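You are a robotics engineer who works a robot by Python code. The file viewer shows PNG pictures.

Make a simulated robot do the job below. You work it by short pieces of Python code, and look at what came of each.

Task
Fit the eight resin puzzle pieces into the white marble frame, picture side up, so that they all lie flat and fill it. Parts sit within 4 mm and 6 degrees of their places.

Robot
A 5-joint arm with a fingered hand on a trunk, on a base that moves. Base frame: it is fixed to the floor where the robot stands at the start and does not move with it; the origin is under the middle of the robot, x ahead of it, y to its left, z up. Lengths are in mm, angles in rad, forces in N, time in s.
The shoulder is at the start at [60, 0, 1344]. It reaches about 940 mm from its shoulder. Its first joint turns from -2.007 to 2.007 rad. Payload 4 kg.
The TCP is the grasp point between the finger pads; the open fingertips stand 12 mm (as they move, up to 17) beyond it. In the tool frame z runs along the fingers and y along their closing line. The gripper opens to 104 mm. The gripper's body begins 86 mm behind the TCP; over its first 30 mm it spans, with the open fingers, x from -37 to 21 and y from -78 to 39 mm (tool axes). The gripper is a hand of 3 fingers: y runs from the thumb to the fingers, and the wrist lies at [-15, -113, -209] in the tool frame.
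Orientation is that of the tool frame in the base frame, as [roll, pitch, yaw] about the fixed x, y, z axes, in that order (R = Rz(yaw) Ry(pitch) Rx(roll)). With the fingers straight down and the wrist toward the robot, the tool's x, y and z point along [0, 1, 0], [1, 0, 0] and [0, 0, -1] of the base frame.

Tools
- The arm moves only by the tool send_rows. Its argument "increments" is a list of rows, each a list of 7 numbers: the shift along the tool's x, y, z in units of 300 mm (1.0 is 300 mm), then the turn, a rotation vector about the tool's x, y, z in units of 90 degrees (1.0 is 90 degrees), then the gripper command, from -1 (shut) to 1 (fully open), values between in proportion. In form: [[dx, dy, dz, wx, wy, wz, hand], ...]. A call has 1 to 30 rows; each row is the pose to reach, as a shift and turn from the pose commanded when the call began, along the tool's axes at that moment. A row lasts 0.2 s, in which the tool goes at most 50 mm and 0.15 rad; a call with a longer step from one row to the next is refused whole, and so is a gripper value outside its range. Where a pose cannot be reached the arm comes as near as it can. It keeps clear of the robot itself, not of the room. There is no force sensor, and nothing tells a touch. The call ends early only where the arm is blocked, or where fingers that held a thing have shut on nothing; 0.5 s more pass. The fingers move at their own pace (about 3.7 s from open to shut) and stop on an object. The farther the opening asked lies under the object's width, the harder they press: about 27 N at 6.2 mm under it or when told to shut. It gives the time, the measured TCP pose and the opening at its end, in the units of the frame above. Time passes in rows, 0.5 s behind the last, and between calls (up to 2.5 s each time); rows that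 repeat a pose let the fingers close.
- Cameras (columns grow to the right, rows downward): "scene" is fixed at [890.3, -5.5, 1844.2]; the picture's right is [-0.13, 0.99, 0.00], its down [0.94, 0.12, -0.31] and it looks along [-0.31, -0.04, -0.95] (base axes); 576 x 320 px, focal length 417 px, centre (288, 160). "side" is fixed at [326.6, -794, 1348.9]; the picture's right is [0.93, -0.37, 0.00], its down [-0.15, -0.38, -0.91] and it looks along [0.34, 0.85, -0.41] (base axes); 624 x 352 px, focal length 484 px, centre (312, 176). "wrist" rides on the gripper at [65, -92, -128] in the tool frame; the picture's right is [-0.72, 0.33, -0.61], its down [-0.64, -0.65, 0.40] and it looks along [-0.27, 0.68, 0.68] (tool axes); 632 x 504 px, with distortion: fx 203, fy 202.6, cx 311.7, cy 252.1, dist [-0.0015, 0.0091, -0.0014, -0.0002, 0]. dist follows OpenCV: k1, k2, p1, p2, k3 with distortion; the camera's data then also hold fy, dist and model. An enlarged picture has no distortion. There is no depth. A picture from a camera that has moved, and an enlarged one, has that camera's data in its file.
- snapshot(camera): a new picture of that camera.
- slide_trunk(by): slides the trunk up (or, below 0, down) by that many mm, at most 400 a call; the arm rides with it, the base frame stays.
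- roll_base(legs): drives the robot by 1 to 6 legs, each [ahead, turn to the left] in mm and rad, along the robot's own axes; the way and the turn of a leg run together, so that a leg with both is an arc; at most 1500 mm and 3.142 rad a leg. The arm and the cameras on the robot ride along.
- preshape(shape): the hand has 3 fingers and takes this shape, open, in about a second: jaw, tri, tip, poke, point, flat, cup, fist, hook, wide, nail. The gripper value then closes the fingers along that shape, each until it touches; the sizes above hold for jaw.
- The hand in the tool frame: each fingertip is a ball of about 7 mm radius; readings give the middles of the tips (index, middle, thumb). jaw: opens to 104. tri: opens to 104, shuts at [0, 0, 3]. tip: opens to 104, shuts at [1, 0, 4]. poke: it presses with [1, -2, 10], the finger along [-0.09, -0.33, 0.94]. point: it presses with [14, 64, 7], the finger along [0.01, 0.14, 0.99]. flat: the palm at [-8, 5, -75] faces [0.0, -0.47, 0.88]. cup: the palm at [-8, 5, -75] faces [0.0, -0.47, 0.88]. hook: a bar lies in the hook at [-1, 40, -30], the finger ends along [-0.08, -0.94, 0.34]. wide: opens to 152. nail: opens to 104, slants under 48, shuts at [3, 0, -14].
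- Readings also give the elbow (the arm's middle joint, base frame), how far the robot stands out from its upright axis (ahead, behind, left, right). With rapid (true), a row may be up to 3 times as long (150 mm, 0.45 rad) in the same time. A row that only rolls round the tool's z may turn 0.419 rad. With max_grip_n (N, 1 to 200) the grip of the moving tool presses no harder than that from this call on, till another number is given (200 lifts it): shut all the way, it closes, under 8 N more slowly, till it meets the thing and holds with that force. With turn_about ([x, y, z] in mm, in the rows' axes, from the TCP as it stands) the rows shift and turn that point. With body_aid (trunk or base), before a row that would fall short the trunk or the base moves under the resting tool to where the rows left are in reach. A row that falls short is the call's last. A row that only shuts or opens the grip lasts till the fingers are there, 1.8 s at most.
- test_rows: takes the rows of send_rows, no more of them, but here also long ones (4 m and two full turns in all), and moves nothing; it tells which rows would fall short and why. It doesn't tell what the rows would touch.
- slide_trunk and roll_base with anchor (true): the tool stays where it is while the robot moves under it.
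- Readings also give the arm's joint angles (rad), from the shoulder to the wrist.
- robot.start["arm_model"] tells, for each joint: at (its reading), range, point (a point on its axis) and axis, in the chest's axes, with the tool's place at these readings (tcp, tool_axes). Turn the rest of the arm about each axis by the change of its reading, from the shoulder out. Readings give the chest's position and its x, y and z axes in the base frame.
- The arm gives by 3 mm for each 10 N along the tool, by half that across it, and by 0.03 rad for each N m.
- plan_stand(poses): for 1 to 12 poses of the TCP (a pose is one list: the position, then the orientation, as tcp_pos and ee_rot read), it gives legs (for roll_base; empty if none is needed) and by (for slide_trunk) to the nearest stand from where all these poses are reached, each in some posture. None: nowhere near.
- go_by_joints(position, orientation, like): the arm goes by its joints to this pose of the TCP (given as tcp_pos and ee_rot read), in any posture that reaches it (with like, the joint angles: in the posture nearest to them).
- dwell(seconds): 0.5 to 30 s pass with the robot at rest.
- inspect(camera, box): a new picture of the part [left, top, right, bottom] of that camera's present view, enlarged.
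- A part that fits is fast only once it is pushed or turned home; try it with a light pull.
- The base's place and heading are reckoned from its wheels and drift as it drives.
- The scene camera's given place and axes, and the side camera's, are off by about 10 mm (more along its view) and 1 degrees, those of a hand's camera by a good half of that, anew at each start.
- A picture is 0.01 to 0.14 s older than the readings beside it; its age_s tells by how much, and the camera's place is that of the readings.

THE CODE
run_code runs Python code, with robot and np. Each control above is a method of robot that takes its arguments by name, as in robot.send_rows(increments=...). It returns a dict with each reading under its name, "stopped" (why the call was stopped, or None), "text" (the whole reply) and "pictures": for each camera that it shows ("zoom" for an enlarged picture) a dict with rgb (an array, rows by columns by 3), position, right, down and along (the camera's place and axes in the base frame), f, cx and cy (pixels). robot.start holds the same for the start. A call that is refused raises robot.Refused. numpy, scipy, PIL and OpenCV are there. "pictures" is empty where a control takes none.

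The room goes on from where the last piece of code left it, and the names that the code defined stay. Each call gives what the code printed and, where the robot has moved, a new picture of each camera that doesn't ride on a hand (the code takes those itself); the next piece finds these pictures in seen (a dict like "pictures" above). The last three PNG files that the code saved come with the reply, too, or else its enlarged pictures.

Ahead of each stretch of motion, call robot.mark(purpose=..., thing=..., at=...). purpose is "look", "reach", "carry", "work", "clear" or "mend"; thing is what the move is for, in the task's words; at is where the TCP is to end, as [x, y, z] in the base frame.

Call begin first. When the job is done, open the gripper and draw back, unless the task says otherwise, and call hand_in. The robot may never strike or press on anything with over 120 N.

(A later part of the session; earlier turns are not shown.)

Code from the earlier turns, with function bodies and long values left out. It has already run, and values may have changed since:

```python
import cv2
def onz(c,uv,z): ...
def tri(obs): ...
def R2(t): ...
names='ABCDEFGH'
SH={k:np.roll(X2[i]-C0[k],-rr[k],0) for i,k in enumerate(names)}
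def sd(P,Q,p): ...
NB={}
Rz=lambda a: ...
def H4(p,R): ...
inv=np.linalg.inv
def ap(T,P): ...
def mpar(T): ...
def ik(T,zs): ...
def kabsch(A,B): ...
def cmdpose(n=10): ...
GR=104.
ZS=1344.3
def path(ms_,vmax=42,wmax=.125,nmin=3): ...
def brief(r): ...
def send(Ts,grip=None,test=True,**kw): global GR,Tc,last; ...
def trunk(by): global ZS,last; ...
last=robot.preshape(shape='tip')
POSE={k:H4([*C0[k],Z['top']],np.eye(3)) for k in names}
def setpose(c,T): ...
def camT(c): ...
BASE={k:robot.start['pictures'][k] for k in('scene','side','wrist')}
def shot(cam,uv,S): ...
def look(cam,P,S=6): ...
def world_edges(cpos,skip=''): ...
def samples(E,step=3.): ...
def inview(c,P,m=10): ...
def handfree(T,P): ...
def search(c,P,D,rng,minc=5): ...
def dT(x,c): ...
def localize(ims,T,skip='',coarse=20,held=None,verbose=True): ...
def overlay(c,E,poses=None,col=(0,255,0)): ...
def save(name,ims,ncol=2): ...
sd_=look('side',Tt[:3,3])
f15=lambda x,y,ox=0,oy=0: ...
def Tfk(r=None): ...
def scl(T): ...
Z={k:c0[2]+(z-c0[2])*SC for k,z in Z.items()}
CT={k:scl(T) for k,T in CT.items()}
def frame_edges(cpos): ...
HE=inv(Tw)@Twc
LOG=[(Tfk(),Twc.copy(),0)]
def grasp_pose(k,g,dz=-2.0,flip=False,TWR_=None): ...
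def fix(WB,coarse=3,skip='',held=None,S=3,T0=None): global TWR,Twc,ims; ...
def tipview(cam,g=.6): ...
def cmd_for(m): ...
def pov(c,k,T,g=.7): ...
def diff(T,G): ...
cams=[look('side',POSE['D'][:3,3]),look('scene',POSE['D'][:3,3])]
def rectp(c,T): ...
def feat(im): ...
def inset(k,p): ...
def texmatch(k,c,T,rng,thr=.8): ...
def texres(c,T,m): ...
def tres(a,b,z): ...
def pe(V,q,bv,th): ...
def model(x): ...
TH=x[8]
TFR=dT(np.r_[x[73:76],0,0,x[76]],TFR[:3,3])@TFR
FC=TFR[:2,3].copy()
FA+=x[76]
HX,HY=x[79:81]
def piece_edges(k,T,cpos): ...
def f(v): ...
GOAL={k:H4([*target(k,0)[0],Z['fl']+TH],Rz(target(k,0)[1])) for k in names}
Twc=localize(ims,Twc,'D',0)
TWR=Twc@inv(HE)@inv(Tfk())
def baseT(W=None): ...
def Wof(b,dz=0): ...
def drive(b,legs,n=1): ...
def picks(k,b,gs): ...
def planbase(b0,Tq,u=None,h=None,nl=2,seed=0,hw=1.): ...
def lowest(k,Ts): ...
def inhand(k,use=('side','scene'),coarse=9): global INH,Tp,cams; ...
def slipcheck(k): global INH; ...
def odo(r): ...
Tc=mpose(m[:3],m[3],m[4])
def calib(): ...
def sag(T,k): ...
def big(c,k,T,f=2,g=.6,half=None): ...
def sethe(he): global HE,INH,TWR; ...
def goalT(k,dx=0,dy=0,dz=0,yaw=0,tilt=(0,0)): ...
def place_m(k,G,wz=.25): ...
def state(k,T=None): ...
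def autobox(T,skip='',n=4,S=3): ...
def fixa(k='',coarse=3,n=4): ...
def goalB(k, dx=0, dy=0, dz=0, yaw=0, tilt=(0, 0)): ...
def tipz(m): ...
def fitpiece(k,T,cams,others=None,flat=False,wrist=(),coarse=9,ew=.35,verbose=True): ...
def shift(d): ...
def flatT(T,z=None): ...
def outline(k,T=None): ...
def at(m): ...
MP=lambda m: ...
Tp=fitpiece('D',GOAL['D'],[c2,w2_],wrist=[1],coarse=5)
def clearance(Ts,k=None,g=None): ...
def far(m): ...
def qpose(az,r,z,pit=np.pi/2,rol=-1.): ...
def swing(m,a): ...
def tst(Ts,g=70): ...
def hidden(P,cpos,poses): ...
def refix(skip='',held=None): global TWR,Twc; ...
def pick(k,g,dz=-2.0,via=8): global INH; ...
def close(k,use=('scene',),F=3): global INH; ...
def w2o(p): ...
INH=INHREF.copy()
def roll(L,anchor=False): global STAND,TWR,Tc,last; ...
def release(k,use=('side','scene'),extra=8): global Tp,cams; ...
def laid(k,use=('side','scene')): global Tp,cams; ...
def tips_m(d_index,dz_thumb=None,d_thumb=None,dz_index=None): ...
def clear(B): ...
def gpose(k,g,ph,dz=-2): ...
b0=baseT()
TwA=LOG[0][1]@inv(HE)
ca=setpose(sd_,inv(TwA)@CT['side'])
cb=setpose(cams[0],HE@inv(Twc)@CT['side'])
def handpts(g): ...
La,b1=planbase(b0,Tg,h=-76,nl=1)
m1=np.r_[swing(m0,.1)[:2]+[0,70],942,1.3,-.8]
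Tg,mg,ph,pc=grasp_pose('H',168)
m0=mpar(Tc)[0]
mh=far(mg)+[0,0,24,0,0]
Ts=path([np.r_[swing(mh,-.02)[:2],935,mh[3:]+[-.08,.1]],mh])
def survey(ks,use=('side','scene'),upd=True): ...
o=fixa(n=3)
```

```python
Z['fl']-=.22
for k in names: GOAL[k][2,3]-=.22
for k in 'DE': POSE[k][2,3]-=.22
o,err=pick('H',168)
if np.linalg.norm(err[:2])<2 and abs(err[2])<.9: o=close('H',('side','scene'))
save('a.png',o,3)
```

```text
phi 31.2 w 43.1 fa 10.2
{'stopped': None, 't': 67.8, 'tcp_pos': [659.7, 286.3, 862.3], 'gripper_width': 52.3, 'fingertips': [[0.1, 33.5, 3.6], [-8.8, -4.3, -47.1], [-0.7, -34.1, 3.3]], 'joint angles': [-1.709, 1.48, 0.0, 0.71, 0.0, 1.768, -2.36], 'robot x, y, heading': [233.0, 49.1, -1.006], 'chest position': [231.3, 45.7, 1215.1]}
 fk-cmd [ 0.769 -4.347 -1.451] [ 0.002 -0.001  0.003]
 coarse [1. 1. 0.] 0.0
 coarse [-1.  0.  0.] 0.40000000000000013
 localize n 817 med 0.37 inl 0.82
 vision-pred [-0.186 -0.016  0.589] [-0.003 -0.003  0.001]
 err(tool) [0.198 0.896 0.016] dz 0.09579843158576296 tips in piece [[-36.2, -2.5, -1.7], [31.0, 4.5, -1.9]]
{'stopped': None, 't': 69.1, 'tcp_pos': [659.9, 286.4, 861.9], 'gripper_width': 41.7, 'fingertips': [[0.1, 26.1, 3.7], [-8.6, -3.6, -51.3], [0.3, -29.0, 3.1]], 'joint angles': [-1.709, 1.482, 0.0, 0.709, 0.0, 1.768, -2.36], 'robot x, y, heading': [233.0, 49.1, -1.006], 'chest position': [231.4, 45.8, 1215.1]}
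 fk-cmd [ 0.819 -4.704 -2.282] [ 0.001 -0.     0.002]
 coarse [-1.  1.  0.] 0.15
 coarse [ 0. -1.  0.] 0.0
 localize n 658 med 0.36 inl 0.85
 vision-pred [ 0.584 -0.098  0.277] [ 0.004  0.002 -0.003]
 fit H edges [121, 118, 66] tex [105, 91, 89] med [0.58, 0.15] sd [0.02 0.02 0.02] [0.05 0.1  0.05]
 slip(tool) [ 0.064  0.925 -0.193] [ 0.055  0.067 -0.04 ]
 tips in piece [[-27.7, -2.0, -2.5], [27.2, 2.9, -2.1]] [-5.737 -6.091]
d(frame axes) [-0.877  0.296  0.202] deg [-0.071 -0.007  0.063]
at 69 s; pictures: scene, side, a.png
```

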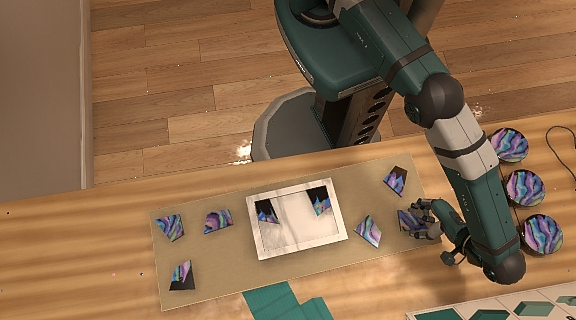

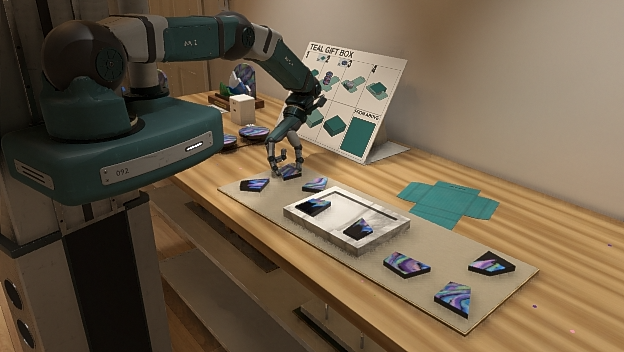

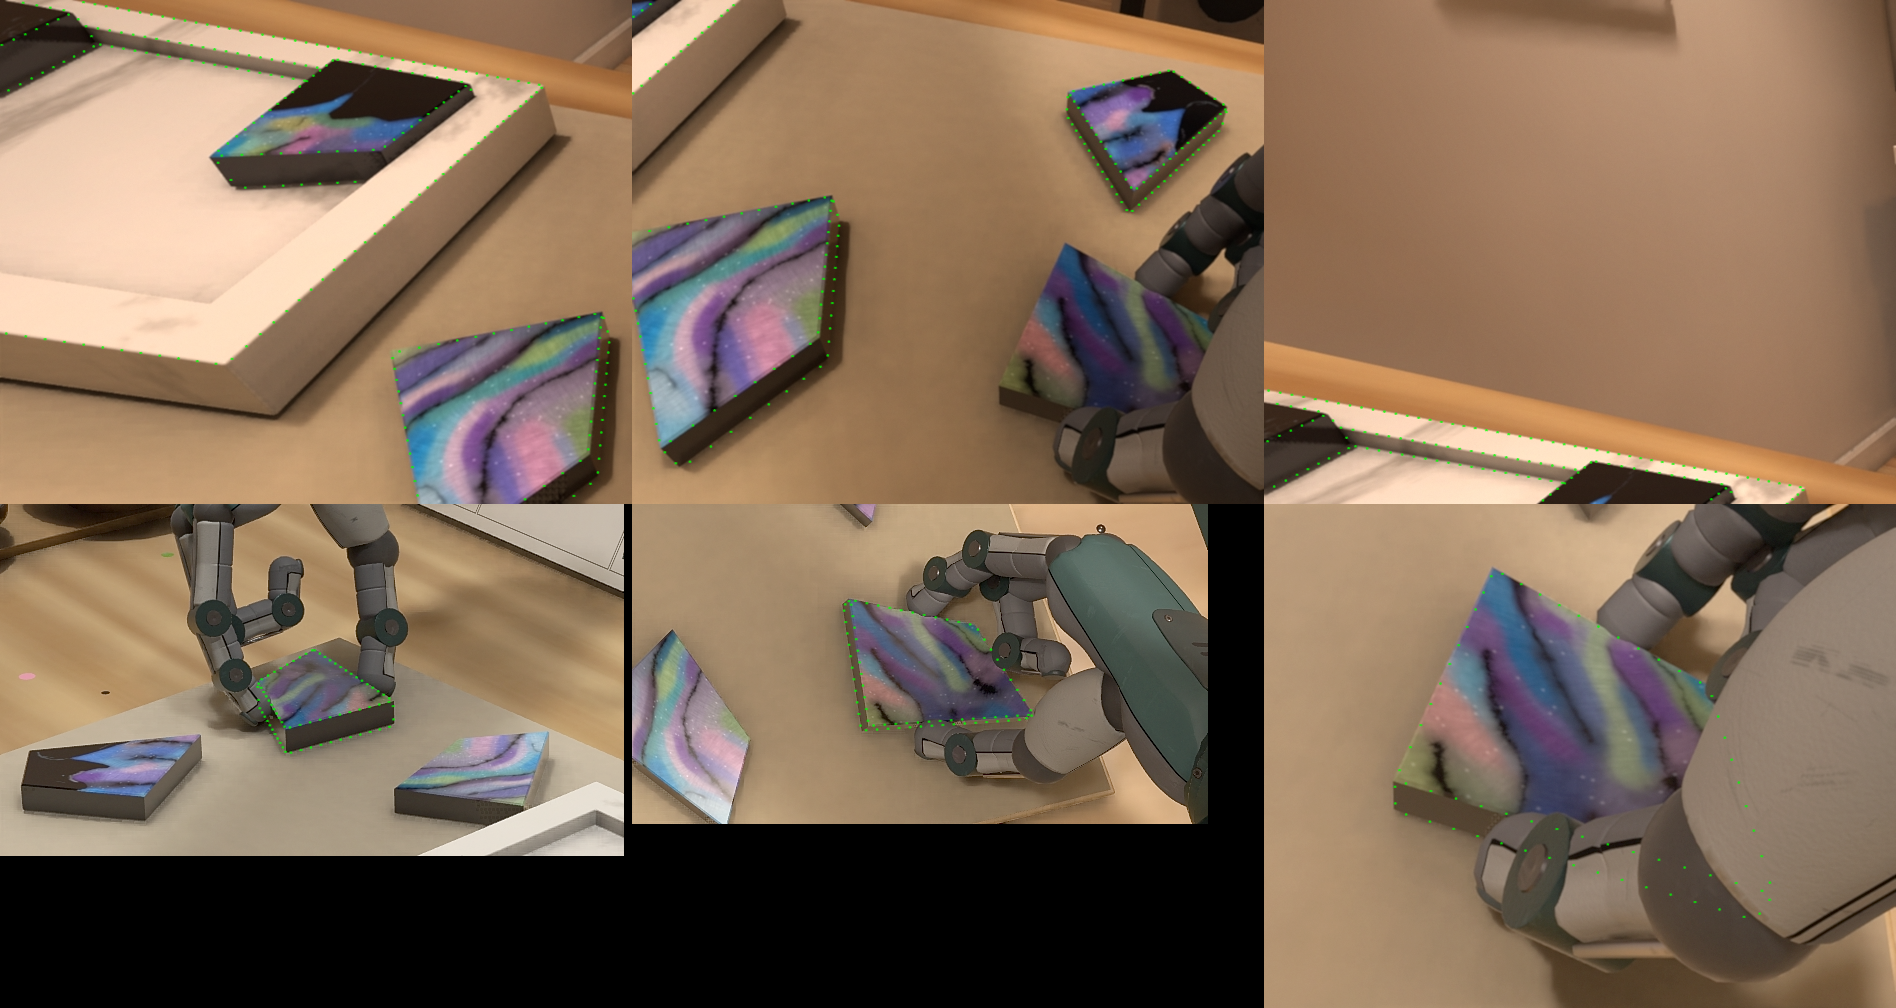

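```python
Tq=GOAL['H']@inv(INH); pq=ap(inv(TWR),Tq[:3,3]); m0=mpar(Tc)[0]
robot.mark(purpose='carry',thing='resin puzzle piece',at=w2o(Tq[:3,3]))
Ts=path([m0+[0,0,22,0,0],m0+[10,-10,72,-.1,.2],[pq[0],pq[1],940,np.pi/2,.2]],vmax=30,wmax=.13); clearance(Ts,'H'); send(Ts)
o=fixa('H',n=3); o2=inhand('H',('side','scene'),coarse=6); save('a.png',o+o2,3)
b0=baseT(); Tq=GOAL['H']@inv(INH); Lb,b1=planbase(b0,Tq,u=-392,nl=1); picks('F',b1,[310,314,318])
```

```text
lowest over laid pieces [-16, 4, 24, 27, 29, 30, 31, 32, 33, 34, 33, 33, 32, 31, 31, 30, 29, 29, 28, 28, 27, 27, 27, 27, 27, 27, 28, 28]
{'stopped': None, 't': 75.2, 'tcp_pos': [695.5, 78.2, 938.2], 'gripper_width': 41.8, 'fingertips': [[0.1, 26.1, 3.7], [-9.0, -4.1, -53.6], [0.5, -29.4, 1.7]], 'joint angles': [-1.143, 0.696, 0.0, 1.869, 0.0, 0.574, 0.202], 'robot x, y, heading': [233.0, 49.1, -1.006], 'chest position': [231.4, 45.6, 1215.1]}
 fk-cmd [-0.244 -2.935 -1.56 ] [-0.003  0.003  0.003]
 coarse [-1.  1.  0.] 0.0
 coarse [0. 0. 0.] 0.0
 localize n 574 med 0.28 inl 0.91
 vision-pred [ 0.696 -0.408 -0.886] [-0.001  0.002  0.   ]
 fit H edges [99, 1, 66] tex [90] med [0.51, 0.13] sd [0.03 0.05 0.13] [0.26 0.22 0.15]
 slip(tool) [-0.03   0.099  0.05 ] [ 0.194 -0.133  0.012]
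 tips in piece [[-27.6, -2.0, -2.4], [27.7, 3.4, -0.8]] [-5.652 -6.647]
legs [[-602.463, -0.591]] -> base [-401.  776.] -109.6 clear [ 46.  28. 782.] q [ -0.9    1.33   0.98   0.     0.78 647.51]
  F 310 ph -1.9 fa 15.0 mg 7.1 w 59.0 T [ -1.     0.94   1.81  -0.27  -0.05 486.92] place [-12. 270.  91.   0.]
  F 314 ph -4.7 fa 10.0 mg 10.1 w 58.7 T [ -1.     0.94   1.81  -0.27  -0.13 487.33] place [-12. 271.  92.   0.]
  F 318 ph -7.6 fa 14.1 mg 12.9 w 58.7 T [ -1.01   0.95   1.81  -0.28  -0.22 487.01] place [-12. 271.  93.   0.]
at 75 s; pictures: scene, side, a.png
```

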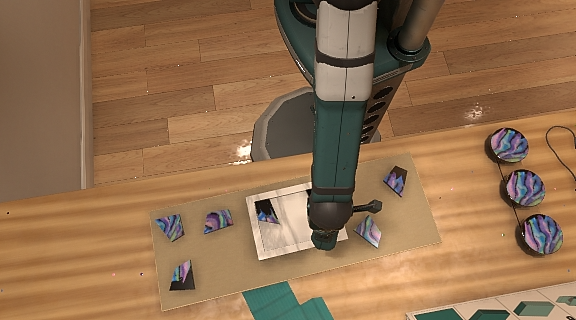

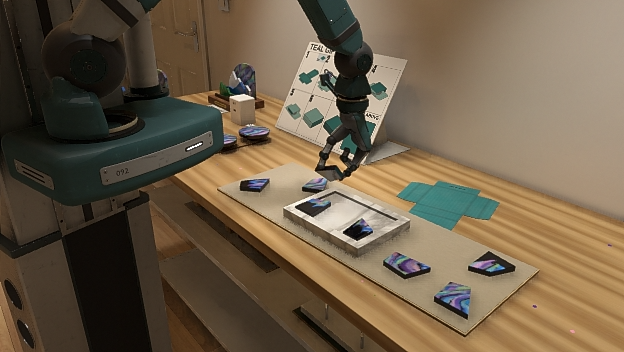

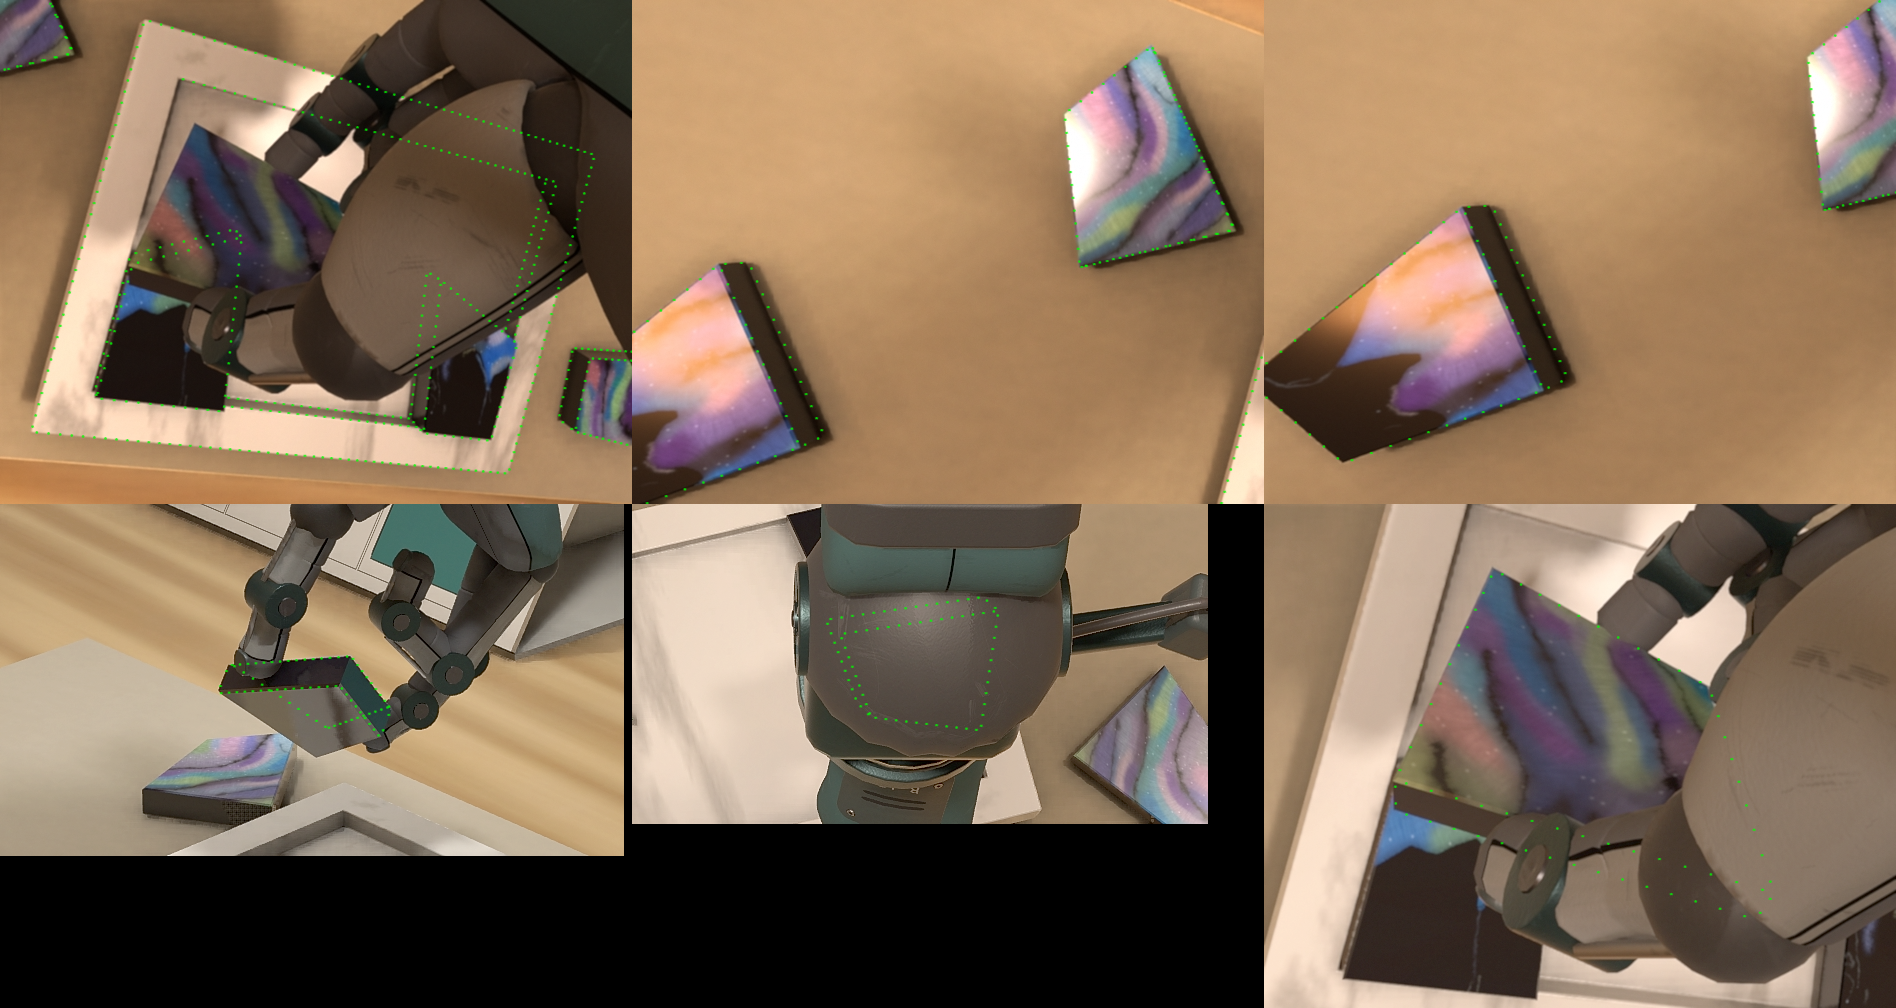

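```python
sc0=setpose(BASE['scene'],CT['scene']); Wb2=inv(Wof([-423.4,112.2,-1.719]))
for z_ in(800,850,900): print(z_,ap(Wb2,onz(sc0,[(326,96),(373,96)],z_)).round())
Lb,b1=planbase(b0,Tq,u=-398,nl=1)
roll(Lb*.7,True)
o=fixa('H',coarse=20,n=3); save('a.png',o,3)
b0=baseT(); print(b0); Lc,b1=planbase(b0,Tq,u=-398,nl=1)
```

```text
800 [[ -50.   76.  800.]
 [-183.   78.  800.]]
850 [[ -44.  102.  850.]
 [-171.  104.  850.]]
900 [[ -38.  129.  900.]
 [-159.  131.  900.]]
legs [[-602.463, -0.591]] -> base [-401.  776.] -109.6 clear [ 46.  28. 782.] q [ -0.9    1.33   0.98   0.     0.78 647.51]
{'stopped': None, 't': 82.8, 'tcp_pos': [697.8, 86.0, 940.4], 'gripper_width': 39.3, 'fingertips': [[0.1, 26.1, 3.7], [-9.0, -4.1, -53.6], [0.1, -29.3, 2.6]], 'joint angles': [-0.965, 1.239, 0.0, 0.764, 0.0, 1.138, -0.323], 'robot x, y, heading': [89.5, 376.2, -1.336], 'chest position': [95.1, 372.3, 1216.0]}
 planned [-446.532  601.211   -1.735] odometry [-463.644  538.352   -1.652]
 cmd [423.772 523.8   939.259   1.572  -0.325] 2.0609683897245145e-05 fk [417.617 521.886 939.559   1.57   -0.323]
 coarse [-4.  4.  0.] 0.0
 coarse [ 0. -1.  0.] 0.40000000000000013
 localize n 503 med 0.22 inl 0.89
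 vision-pred [ 4.552 -3.125 -0.177] [-0.002  0.004 -0.006]
[-457.436  536.953   -1.658]
legs [[-249.373, -0.267]] -> base [-403.  780.] -110.3 clear [  49.   28. 1102.] q [ -0.91   1.35   0.94   0.02   0.78 651.89]
at 83 s; pictures: scene, side, a.png
```

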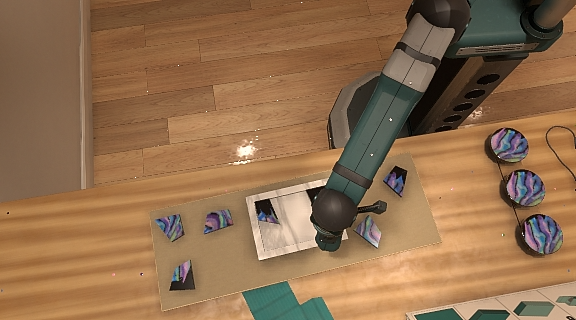

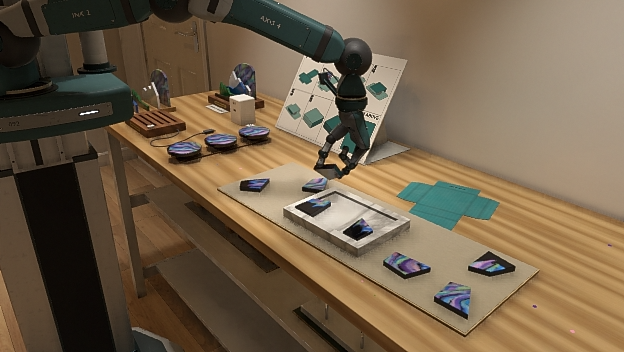

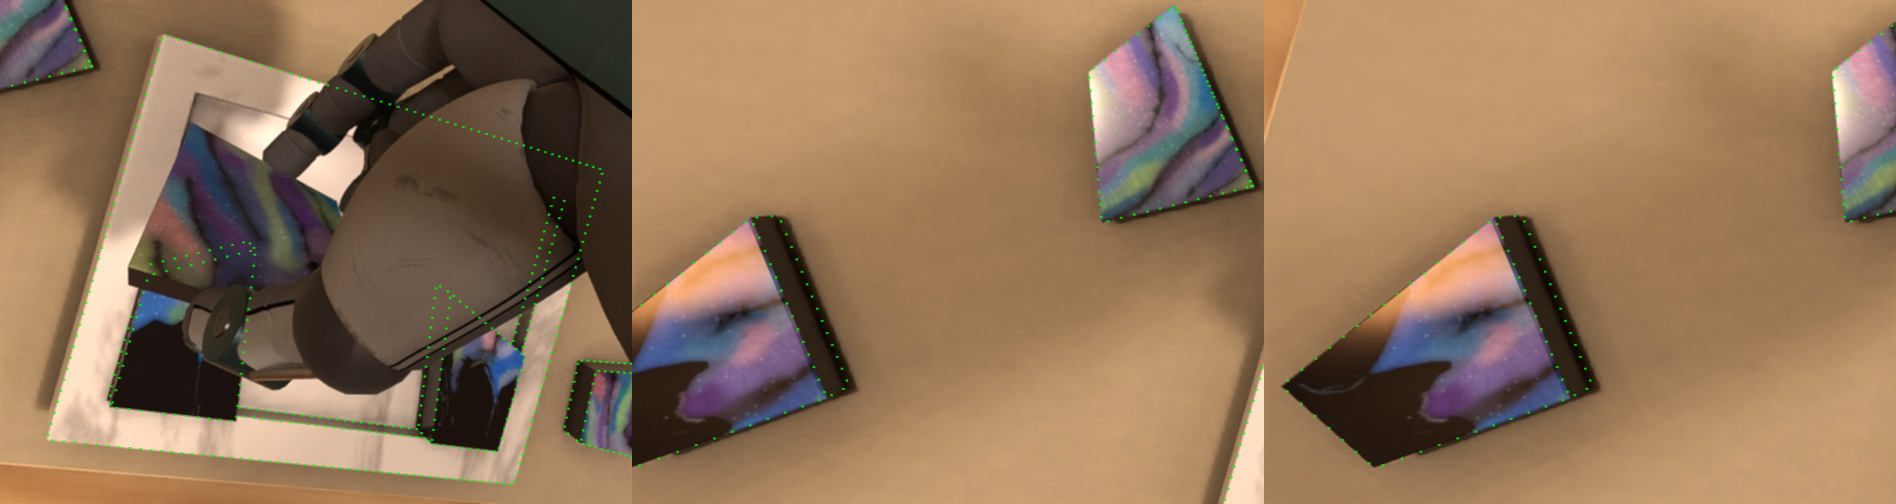

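```python
print(last['text'][:300]); print(last['text'][-200:])
def clear(B):
    B=np.atleast_2d(B); c,s_=np.cos(B[:,2]),np.sin(B[:,2]); f=lambda x,y:(B[:,0]+c*x-s_*y,B[:,1]+s_*x+c*y)
    wh=[f(x,y) for x in(-40,40) for y in(-320,320)]; co=[f(x,y) for x in(-175,-20) for y in(-150,150)]
    return np.c_[-40-np.max([B[:,0]+295]+[p[0] for p in wh],0),-165-np.max([p[0] for p in co],0),np.min([B[:,1]-295]+[p[1] for p in wh],0)+835]
Lc,b1=planbase(b0,Tq,u=-405,nl=1)
roll(Lc); o=fixa('H',coarse=16,n=3); print(baseT()); save('a.png',o,3)
m=place_m('H',goalB('H',0,-2.5,18)); picks('F',baseT(),[314])
```

```text
t: 82.8
tcp_pos: [697.8, 86.0, 940.4]
ee_rot: [-2.493, 0.001, 1.522]
gripper_width: 39.3
shape: tip
fingertips: [[0.1, 26.1, 3.7], [-9.0, -4.1, -53.6], [0.1, -29.3, 2.6]]
joint angles: [-0.965, 1.239, 0.0, 0.764, 0.0, 1.138, -0.323]
elbow: [419.9, 191.8, 1289.2]
trunk travel left (down, up): [-728.0
5, 376.2, -1.336]
stands out: [495.0, 286.0, 606.0, 326.0]
chest position: [95.1, 372.3, 1216.0]
chest axes: [[0.2287, -0.9735, 0.0], [0.9735, 0.2287, -0.0003], [0.0003, 0.0001, 1.0]]
cut short: leg 1
legs [[-250.903, -0.245]] -> base [-405.  782.] -109.0 clear [  50.   42. 1102.] q [ -0.89   1.36   0.93   0.03   0.78 653.87]
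{'stopped': None, 't': 84.9, 'tcp_pos': [585.4, 207.3, 940.5], 'gripper_width': 40.0, 'fingertips': [[0.1, 26.1, 3.7], [-9.0, -4.1, -53.6], [0.1, -29.3, 2.6]], 'joint angles': [-0.967, 1.241, 0.0, 0.764, 0.0, 1.14, -0.321], 'robot x, y, heading': [69.5, 628.9, -1.58], 'chest position': [69.2, 629.4, 1214.4]}
 planned [-405.364  781.753   -1.903] odometry [-396.457  782.999   -1.902]
 coarse [ 8. -4.  0.] 0.0
 coarse [1. 1. 0.] -0.4
 localize n 293 med 0.18 inl 0.93
 vision-pred [-8.576  3.566  1.296] [-0.004  0.001  0.003]
[-405.334  787.824   -1.899]
 plan d(frame axes) [ 0.085 -2.412 17.981] deg [-0.418  0.399 -0.014] q [ -0.88   1.34   0.91   0.07   0.77 656.18]
  F 314 ph -5.0 fa 10.0 mg 10.1 w 58.7 T [ -0.98   0.96   1.77  -0.24  -0.14 497.86] place [-12. 271.  95.   0.]
at 85 s; pictures: scene, side, a.png
```

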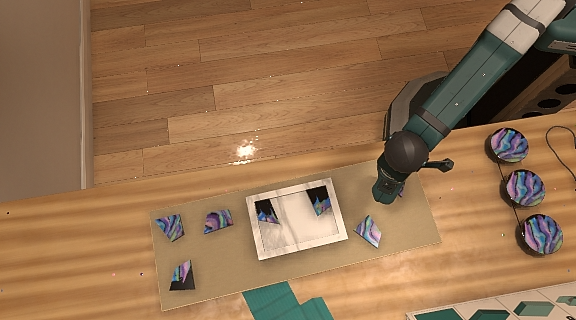

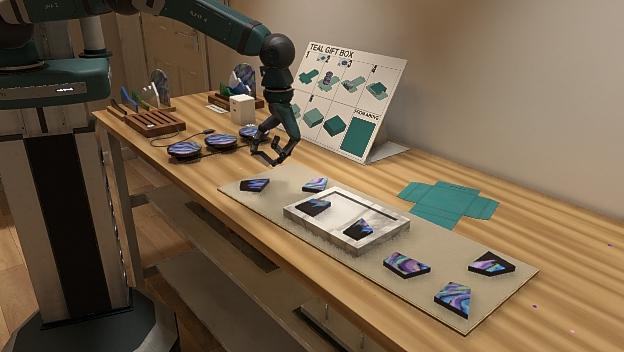

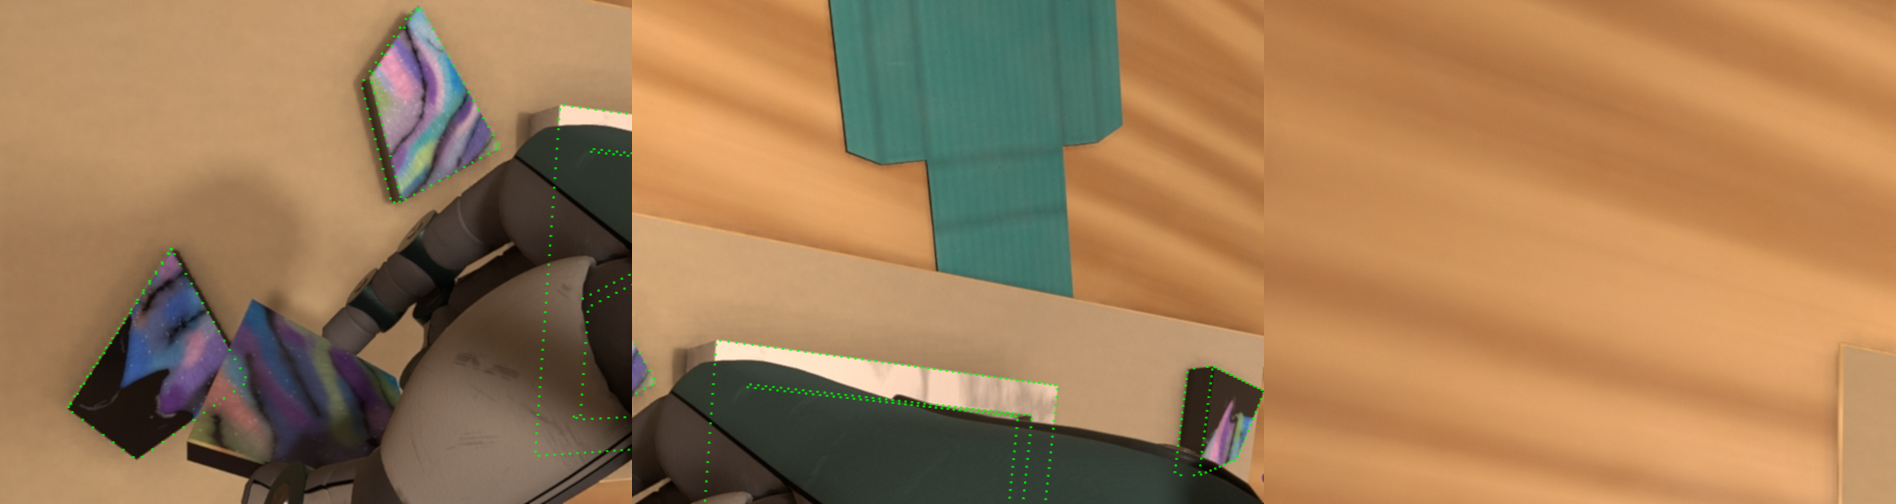

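```python
def edgegaps(k,T):
    V=(ap(T,np.c_[SH[k],np.full(4,-TH)])[:,:2]-FC)@R2(FA); o={}
    for j,n in enumerate(NB[k]):
        e=V[[j,(j+1)%4]]
        if n is None: g=[HY-e[:,1],HX-e[:,0],HY+e[:,1],HX+e[:,0]][j]
        elif np.linalg.norm(POSE[n][:2,3]-GOAL[n][:2,3])<15: Q=outline(n); g=sd(Q[(j+2)%4],Q[(j+3)%4],e)
        else: continue
        o['LTRB'[j]+':'+(n or 'wall')]=g.round(1).tolist()
    return o
def hover(k,dx,dy,dz=18,use=('side','scene'),via=26,tilt=(0,0),**kw):
    mc=cmd_for(place_m(k,goalB(k,dx,dy,dz,0,tilt))); Ts=path([mc+[0,0,via,0,0],mc],**{'vmax':30,**kw}); clearance(Ts,k); send(Ts)
    o=fixa(k,n=3); print(*diff(Twc@inv(HE)@INH,GOAL[k])); o2=inhand(k,use,coarse=3); state(k); print(edgegaps(k,Tp)); save('a.png',o+o2,3)
hover('H',-.65,-.8,20)
```

```text
plan d(frame axes) [-0.567 -0.714 19.982] deg [-0.406  0.388 -0.014] q [ -0.88   1.33   0.93   0.06   0.77 653.98]
 lowest over laid pieces [27, 26, 24, 24, 23, 23, 23, 23, 23, 22, 21, 19, 14, 8]
{'stopped': None, 't': 88.2, 'tcp_pos': [699.9, 80.8, 894.6], 'gripper_width': 40.0, 'fingertips': [[0.1, 26.1, 3.7], [-9.0, -4.1, -53.6], [0.1, -29.3, 2.6]], 'joint angles': [-0.881, 1.326, 0.0, 0.93, 0.0, 0.056, 0.773], 'robot x, y, heading': [69.5, 628.8, -1.58], 'chest position': [68.0, 628.6, 1215.4]}
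 fk-cmd [-8.351 -0.82  -0.548] [ 0.001  0.004 -0.005]
 coarse [ 1. -1.  0.] 0.15
 coarse [-1. -1.  0.] 0.0
 localize n 564 med 0.27 inl 0.85
 vision-pred [ 0.243  1.075 -2.268] [0.005 0.005 0.001]
d(frame axes) [ 1.317  0.237 18.046] deg [-0.329  0.492  0.162]
 fit H edges [74, 125, 70] tex [3, 96, 94] med [0.8, 0.2] sd [0.03 0.02 0.04] [0.24 0.15 0.07]
 slip(tool) [0.423 0.113 0.116] [ 1.329 -0.022  0.332]
 tips in piece [[-27.6, -1.4, -1.8], [27.6, 3.5, -2.6]] [-5.684 -6.621]
 now d(frame axes) [ 1.726  0.082 18.163] deg [0.978 0.38  0.558]
 corners(BL,TL,TR,BR) [[1.4, -0.1, 18.8], [1.4, 0.6, 18.3], [1.9, 0.6, 17.5], [1.8, 0.1, 18.0]]
 tips xy [[30.1, 41.3], [35.3, 96.5]] tip bottoms over floor [21.  20.2]
{'L:wall': [1.2, 0.2], 'T:wall': [-0.7, -0.7], 'B:D': [4.1, 3.7]}
at 88 s; pictures: scene, side, a.png
```

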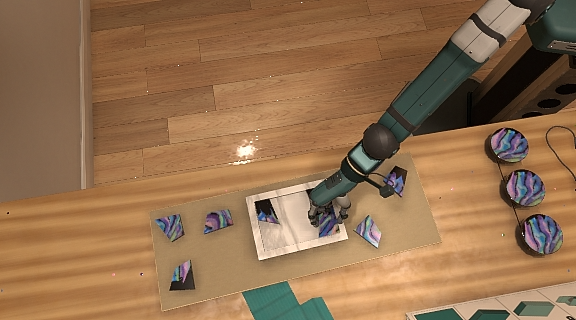

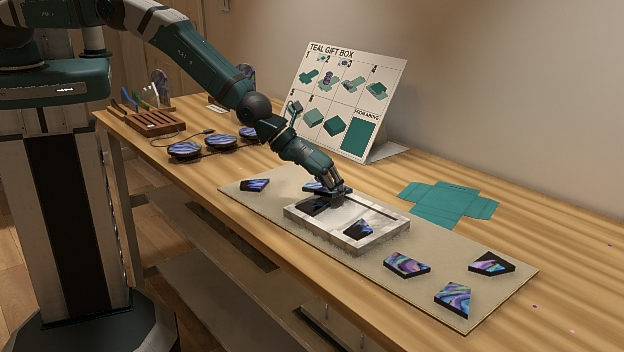

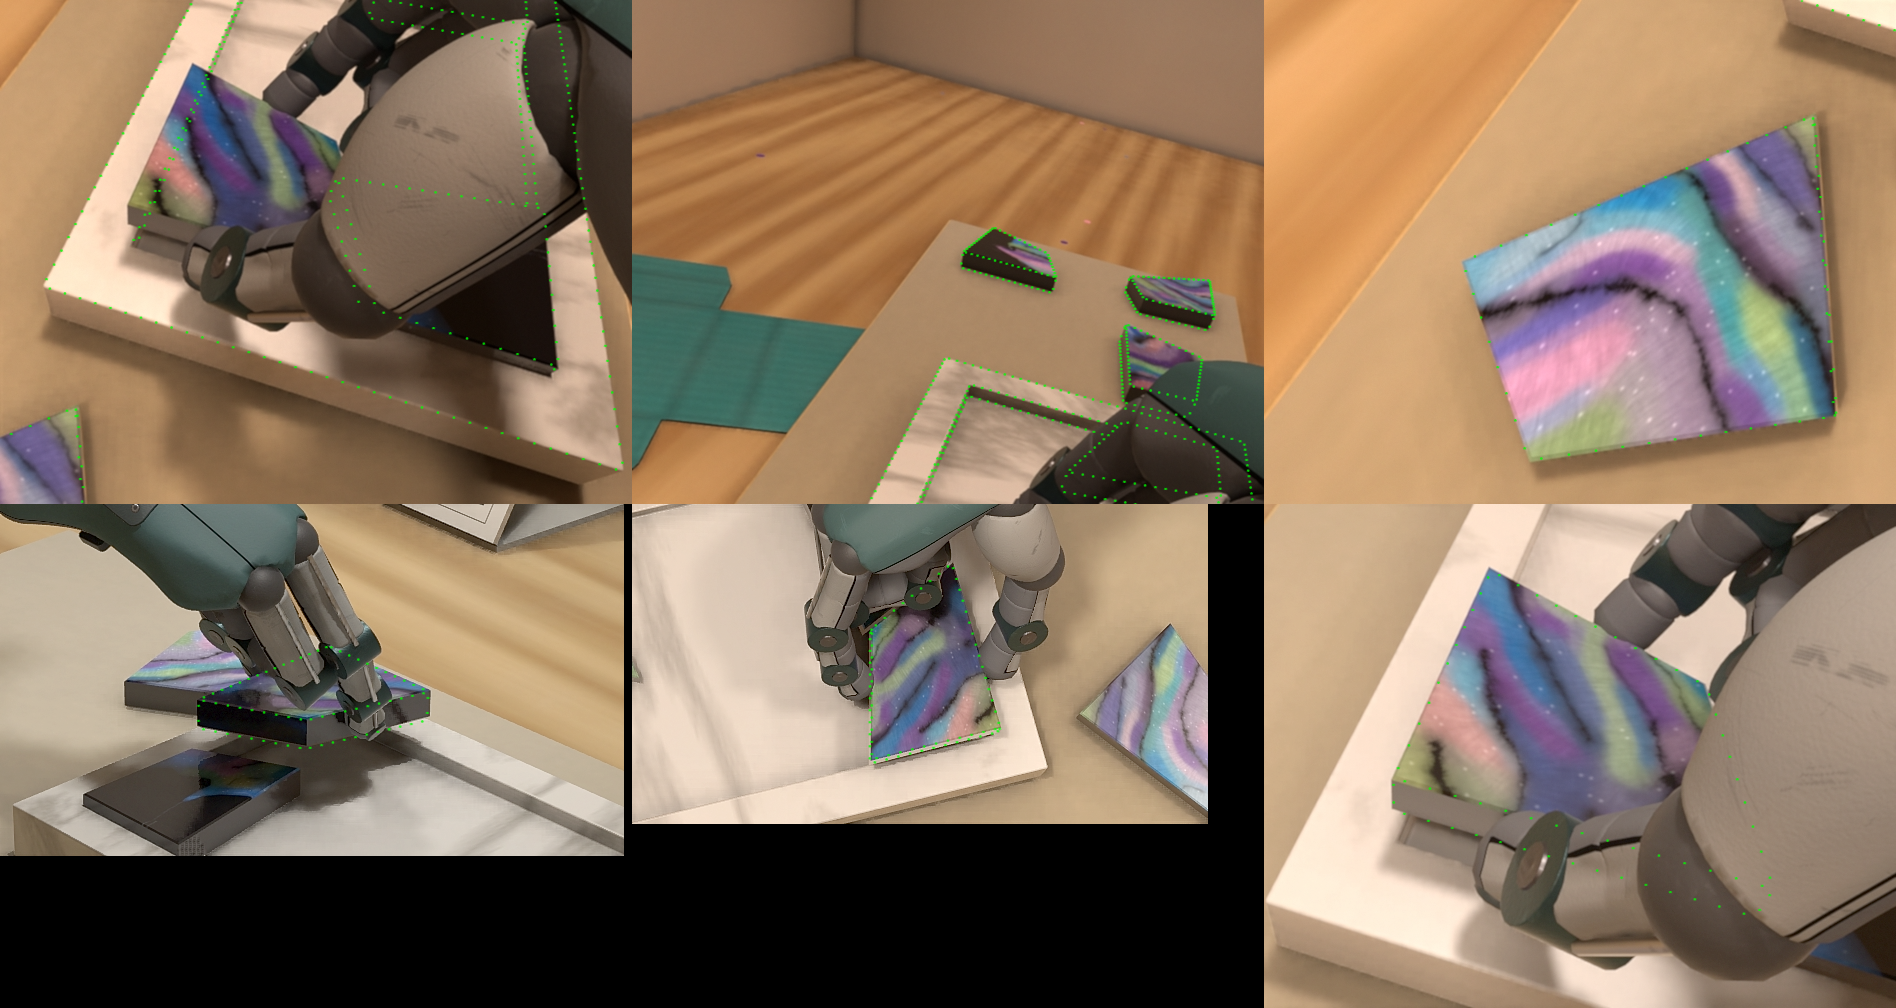

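```python
def odo(r): a=r['chest axes']; return H4([*r['chest position'][:2],0],Rz(np.arctan2(a[0][1],a[0][0])))
def resync():
    global Tc
    T=inv(odo(last))@cmdpose()[0]; m,e=mpar(T); print(' resync',m-mpar(Tc)[0],round(e,4)); Tc=T
resync()
def step(k,wps,use=('side','scene'),vmax=4,tilt=(0,0),nmin=2):
    Ms=[cmd_for(place_m(k,goalB(k,*w,0,tilt))) for w in wps]; send(path(Ms,vmax=vmax,nmin=nmin))
    o=fixa(k,n=3); print(*diff(Twc@inv(HE)@INH,GOAL[k])); o2=inhand(k,use,coarse=0); state(k); print(edgegaps(k,Tp)); save('a.png',o2,3)
step('H',[(-.65,-1,16),(-.65,-1,13.5)])
```

```text
resync [-7.843 -1.97   0.001 -0.     0.002] -0.0018
 plan d(frame axes) [-0.727 -1.081 16.016] deg [ 0.383 -0.362  0.014] q [ -0.88   1.33   0.94   0.02   0.78 652.08]
 plan d(frame axes) [-0.727 -1.081 13.516] deg [ 0.384 -0.363  0.014] q [ -0.88   1.33   0.94   0.02   0.78 652.69]
{'stopped': None, 't': 89.2, 'tcp_pos': [699.0, 77.4, 890.6], 'gripper_width': 40.0, 'fingertips': [[0.1, 26.1, 3.7], [-9.0, -4.1, -53.6], [0.1, -29.3, 2.6]], 'joint angles': [-0.876, 1.33, 0.0, 0.946, 0.0, 0.023, 0.78], 'robot x, y, heading': [69.5, 628.8, -1.58], 'chest position': [68.0, 628.5, 1215.4]}
 fk-cmd [-0.298 -0.485 -0.813] [-0.001  0.    -0.001]
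 coarse [-1.  1.  0.] -0.15
 coarse [0. 0. 0.] 0.0
 localize n 547 med 0.26 inl 0.86
 vision-pred [ 0.719 -0.261  0.736] [-0.001 -0.002 -0.   ]
d(frame axes) [-1.74  -1.148 13.995] deg [ 0.367 -0.292  0.009]
 fit H edges [82, 123, 71] tex [96, 95] med [0.79, 0.21] sd [0.03 0.02 0.05] [0.24 0.17 0.08]
 slip(tool) [-0.01  -0.01  -0.006] [-0.102  0.126 -0.112]
 tips in piece [[-27.6, -1.3, -1.9], [27.6, 3.5, -2.5]] [-5.691 -6.615]
 now d(frame axes) [-1.75  -1.137 13.995] deg [ 0.209 -0.4    0.055]
 corners(BL,TL,TR,BR) [[-1.7, -1.1, 13.8], [-1.7, -1.1, 14.3], [-1.6, -1.1, 14.1], [-1.6, -1.1, 13.8]]
 tips xy [[26.4, 40.1], [32.2, 95.2]] tip bottoms over floor [17.1 15.7]
{'L:wall': [2.2, 1.8], 'T:wall': [2.5, 2.9], 'B:D': [0.5, 0.4]}
at 89 s; pictures: scene, side, a.png
```

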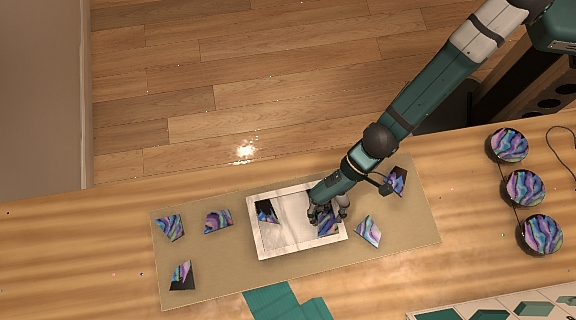

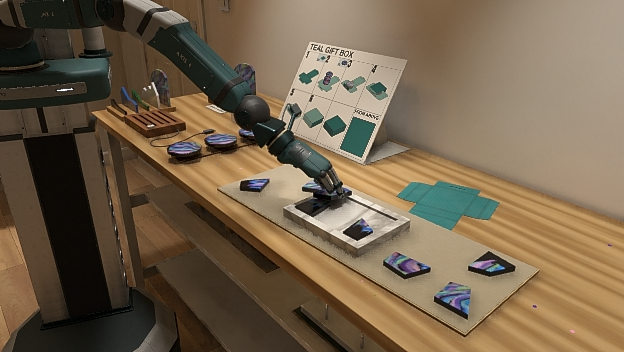

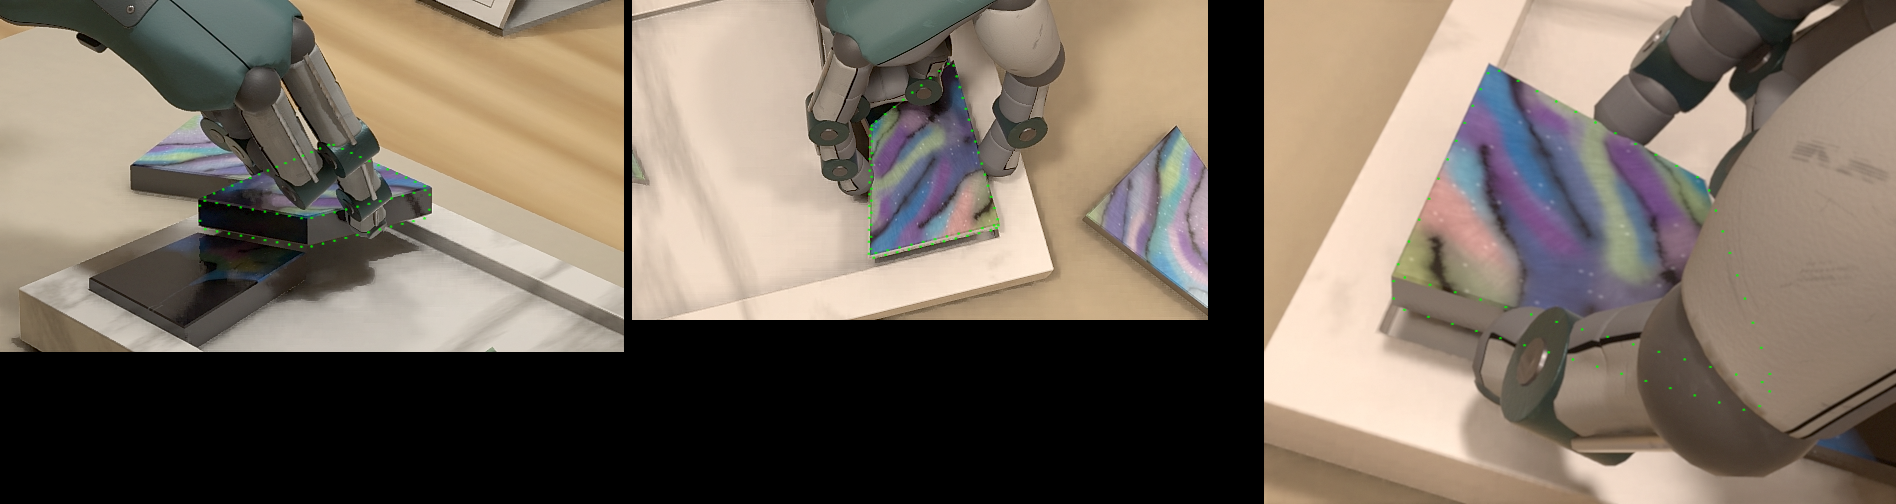

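```python
step('H',[(-.5,-.9,13),(-.5,-.8,6.5),(-.1,.1,5.4)],vmax=3)
```

```text
plan d(frame axes) [-0.589 -0.993 13.019] deg [ 0.439 -0.416  0.016] q [ -0.88   1.34   0.94   0.03   0.78 652.97]
 plan d(frame axes) [-0.589 -0.894  6.519] deg [ 0.444 -0.42   0.016] q [ -0.88   1.35   0.92   0.03   0.78 654.51]
 plan d(frame axes) [-0.198 -0.003  5.421] deg [ 0.488 -0.461  0.018] q [ -0.88   1.35   0.93   0.02   0.78 654.25]
{'stopped': None, 't': 90.4, 'tcp_pos': [700.2, 78.5, 885.3], 'gripper_width': 40.1, 'fingertips': [[0.1, 26.1, 3.7], [-9.0, -4.1, -53.6], [1.2, -29.0, 2.8]], 'joint angles': [-0.878, 1.353, 0.0, 0.923, 0.0, 0.024, 0.782], 'robot x, y, heading': [69.5, 628.8, -1.58], 'chest position': [67.9, 628.7, 1215.5]}
 fk-cmd [ 0.579  0.086 -0.147] [-0.003  0.    -0.004]
 coarse [-1.  1.  0.] 0.44999999999999996
 coarse [ 1. -1.  0.] -0.4
 localize n 437 med 0.16 inl 0.88
 vision-pred [ 0.054 -0.073  0.732] [-0.002  0.001  0.   ]
d(frame axes) [ 0.019 -1.117  6.807] deg [ 0.228 -0.369  0.111]
 fit H edges [83, 109, 71] tex [98, 95] med [0.85, 0.21] sd [0.03 0.02 0.05] [0.24 0.18 0.08]
 slip(tool) [ 0.168 -0.001  0.017] [-0.026  0.061  0.452]
 tips in piece [[-27.6, -1.4, -1.9], [27.4, 2.8, -2.3]] [-5.702 -6.23 ]
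 now d(frame axes) [ 0.171 -1.131  6.88 ] deg [ 0.43  -0.464 -0.288]
 corners(BL,TL,TR,BR) [[0.4, -0.8, 6.7], [0.4, -1.2, 7.3], [0.1, -1.2, 6.9], [0.2, -0.9, 6.6]]
 tips xy [[28.2, 40.1], [34.9, 94.8]] tip bottoms over floor [9.9 9. ]
{'L:wall': [1.9, 2.0], 'T:wall': [0.4, 1.1], 'B:D': [2.2, 2.4]}
at 90 s; pictures: scene, side, a.png
```

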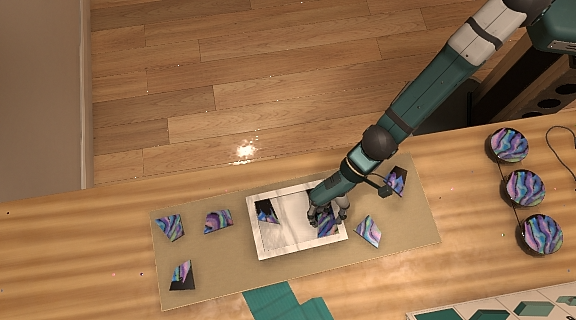

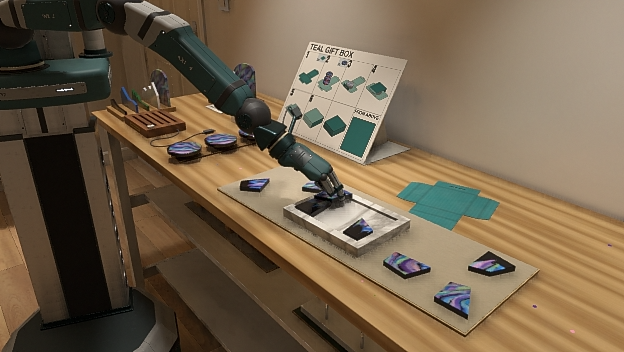

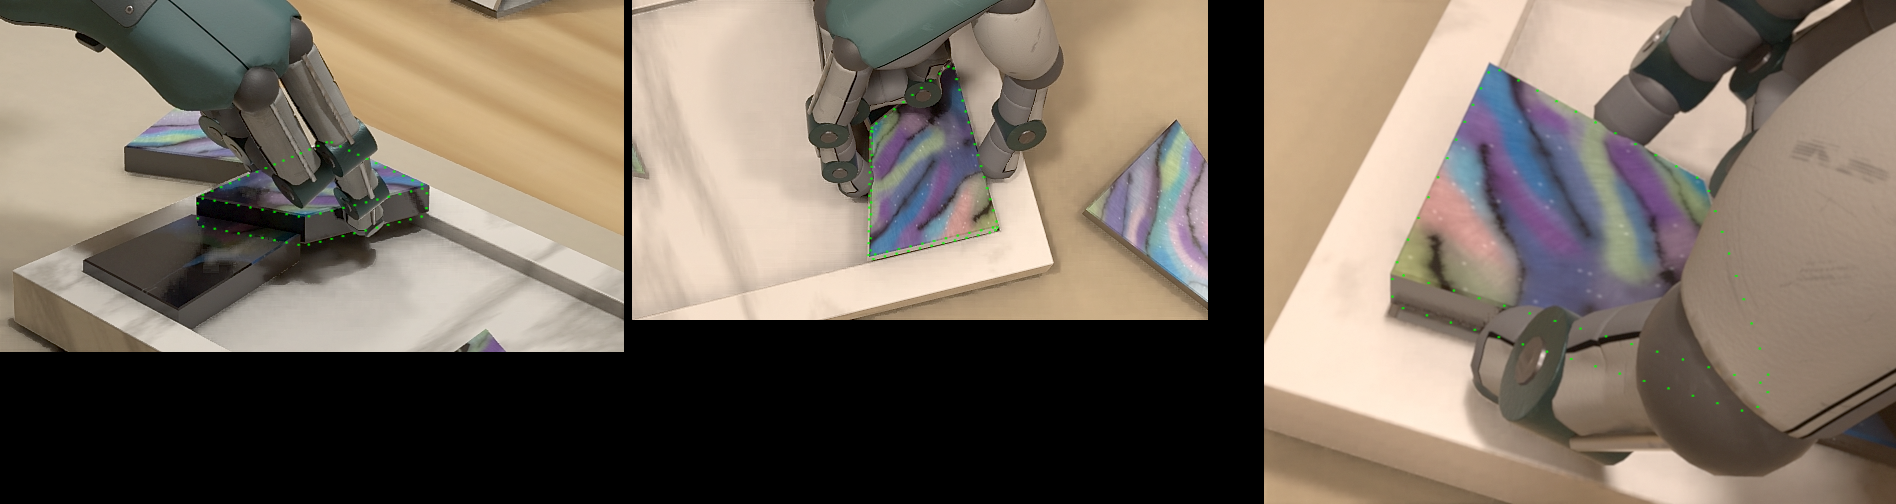

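```python
m0=mpar(Tc)[0]; send([MP(m0+shift([-.2,.5,-1.8])),MP(m0+shift([-.1,1.8,-2.0]))])
o=fixa('H',n=2); o2=inhand('H',('scene',),coarse=0); state('H'); print(edgegaps('H',Tp))
o3=release('H'); print(edgegaps('H',Tp)); save('a.png',o2+o3,3)
```

```text
{'stopped': None, 't': 91.3, 'tcp_pos': [698.8, 81.9, 883.5], 'gripper_width': 40.9, 'fingertips': [[-0.1, 27.2, 3.9], [-9.0, -4.1, -53.6], [0.4, -28.5, 2.5]], 'joint angles': [-0.88, 1.349, 0.0, 0.932, 0.0, 0.019, 0.784], 'robot x, y, heading': [69.5, 628.7, -1.58], 'chest position': [67.5, 628.7, 1215.5]}
 fk-cmd [0.2   0.981 1.794] [-0.002  0.002 -0.003]
 coarse [ 1. -1.  0.] 0.44999999999999996
 coarse [0. 1. 0.] -0.4
 localize n 344 med 0.12 inl 0.92
 vision-pred [-0.894 -0.067 -0.621] [ 0.005 -0.002 -0.   ]
 fit H edges [114, 69] tex [97, 95] med [0.78, 0.13] sd [0.02 0.02 0.06] [0.25 0.22 0.08]
 slip(tool) [ 0.504  0.879 -0.286] [0.154 0.414 0.909]
 tips in piece [[-27.9, -1.4, -2.4], [27.6, 4.3, -3.2]] [-5.989 -6.699]
 now d(frame axes) [0.378 0.04  6.738] deg [ 1.263 -1.273 -0.963]
 corners(BL,TL,TR,BR) [[1.0, 1.0, 6.3], [1.0, -0.2, 7.8], [0.1, -0.1, 6.7], [0.4, 0.7, 5.9]]
 tips xy [[28.1, 41.1], [34.0, 96.5]] tip bottoms over floor [8.8 8.3]
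{'L:wall': [0.1, 0.9], 'T:wall': [-0.2, 1.1], 'B:D': [3.1, 3.7]}
{'stopped': None, 't': 92.6, 'tcp_pos': [698.6, 82.0, 883.3], 'gripper_width': 50.3, 'fingertips': [[-0.1, 32.9, 4.2], [-9.0, -4.1, -53.6], [1.6, -33.3, 3.0]], 'joint angles': [-0.88, 1.349, 0.0, 0.934, 0.0, 0.017, 0.787], 'robot x, y, heading': [69.5, 628.8, -1.58], 'chest position': [67.6, 628.7, 1215.5]}
 fk-cmd [-0.046  0.75   1.288] [-0.002  0.003 -0.001]
 coarse [-1.  1.  0.] 0.44999999999999996
 coarse [ 1. -1.  0.] -0.4
 localize n 349 med 0.15 inl 0.92
 vision-pred [ 0.097 -0.003  0.204] [-0.     0.001  0.   ]
 fit H edges [63, 83, 45] tex [24, 95, 89] med [0.68, 0.11] sd [0.02 0.02 0.03] [0.16 0.12 0.06]
 now d(frame axes) [-1.257 -0.526  0.152] deg [0.03  0.202 0.006]
 corners(BL,TL,TR,BR) [[-1.3, -0.5, 0.3], [-1.3, -0.5, 0.1], [-1.3, -0.5, 0.0], [-1.3, -0.5, 0.2]]
 tips xy [[27.5, 35.7], [35.9, 101.4]] tip bottoms over floor [8.3 8.1]
 tip gaps [3.345 4.189]
{'L:wall': [1.6, 1.3], 'T:wall': [2.1, 2.5], 'B:D': [1.1, 1.0]}
at 93 s; pictures: scene, side, a.png
```

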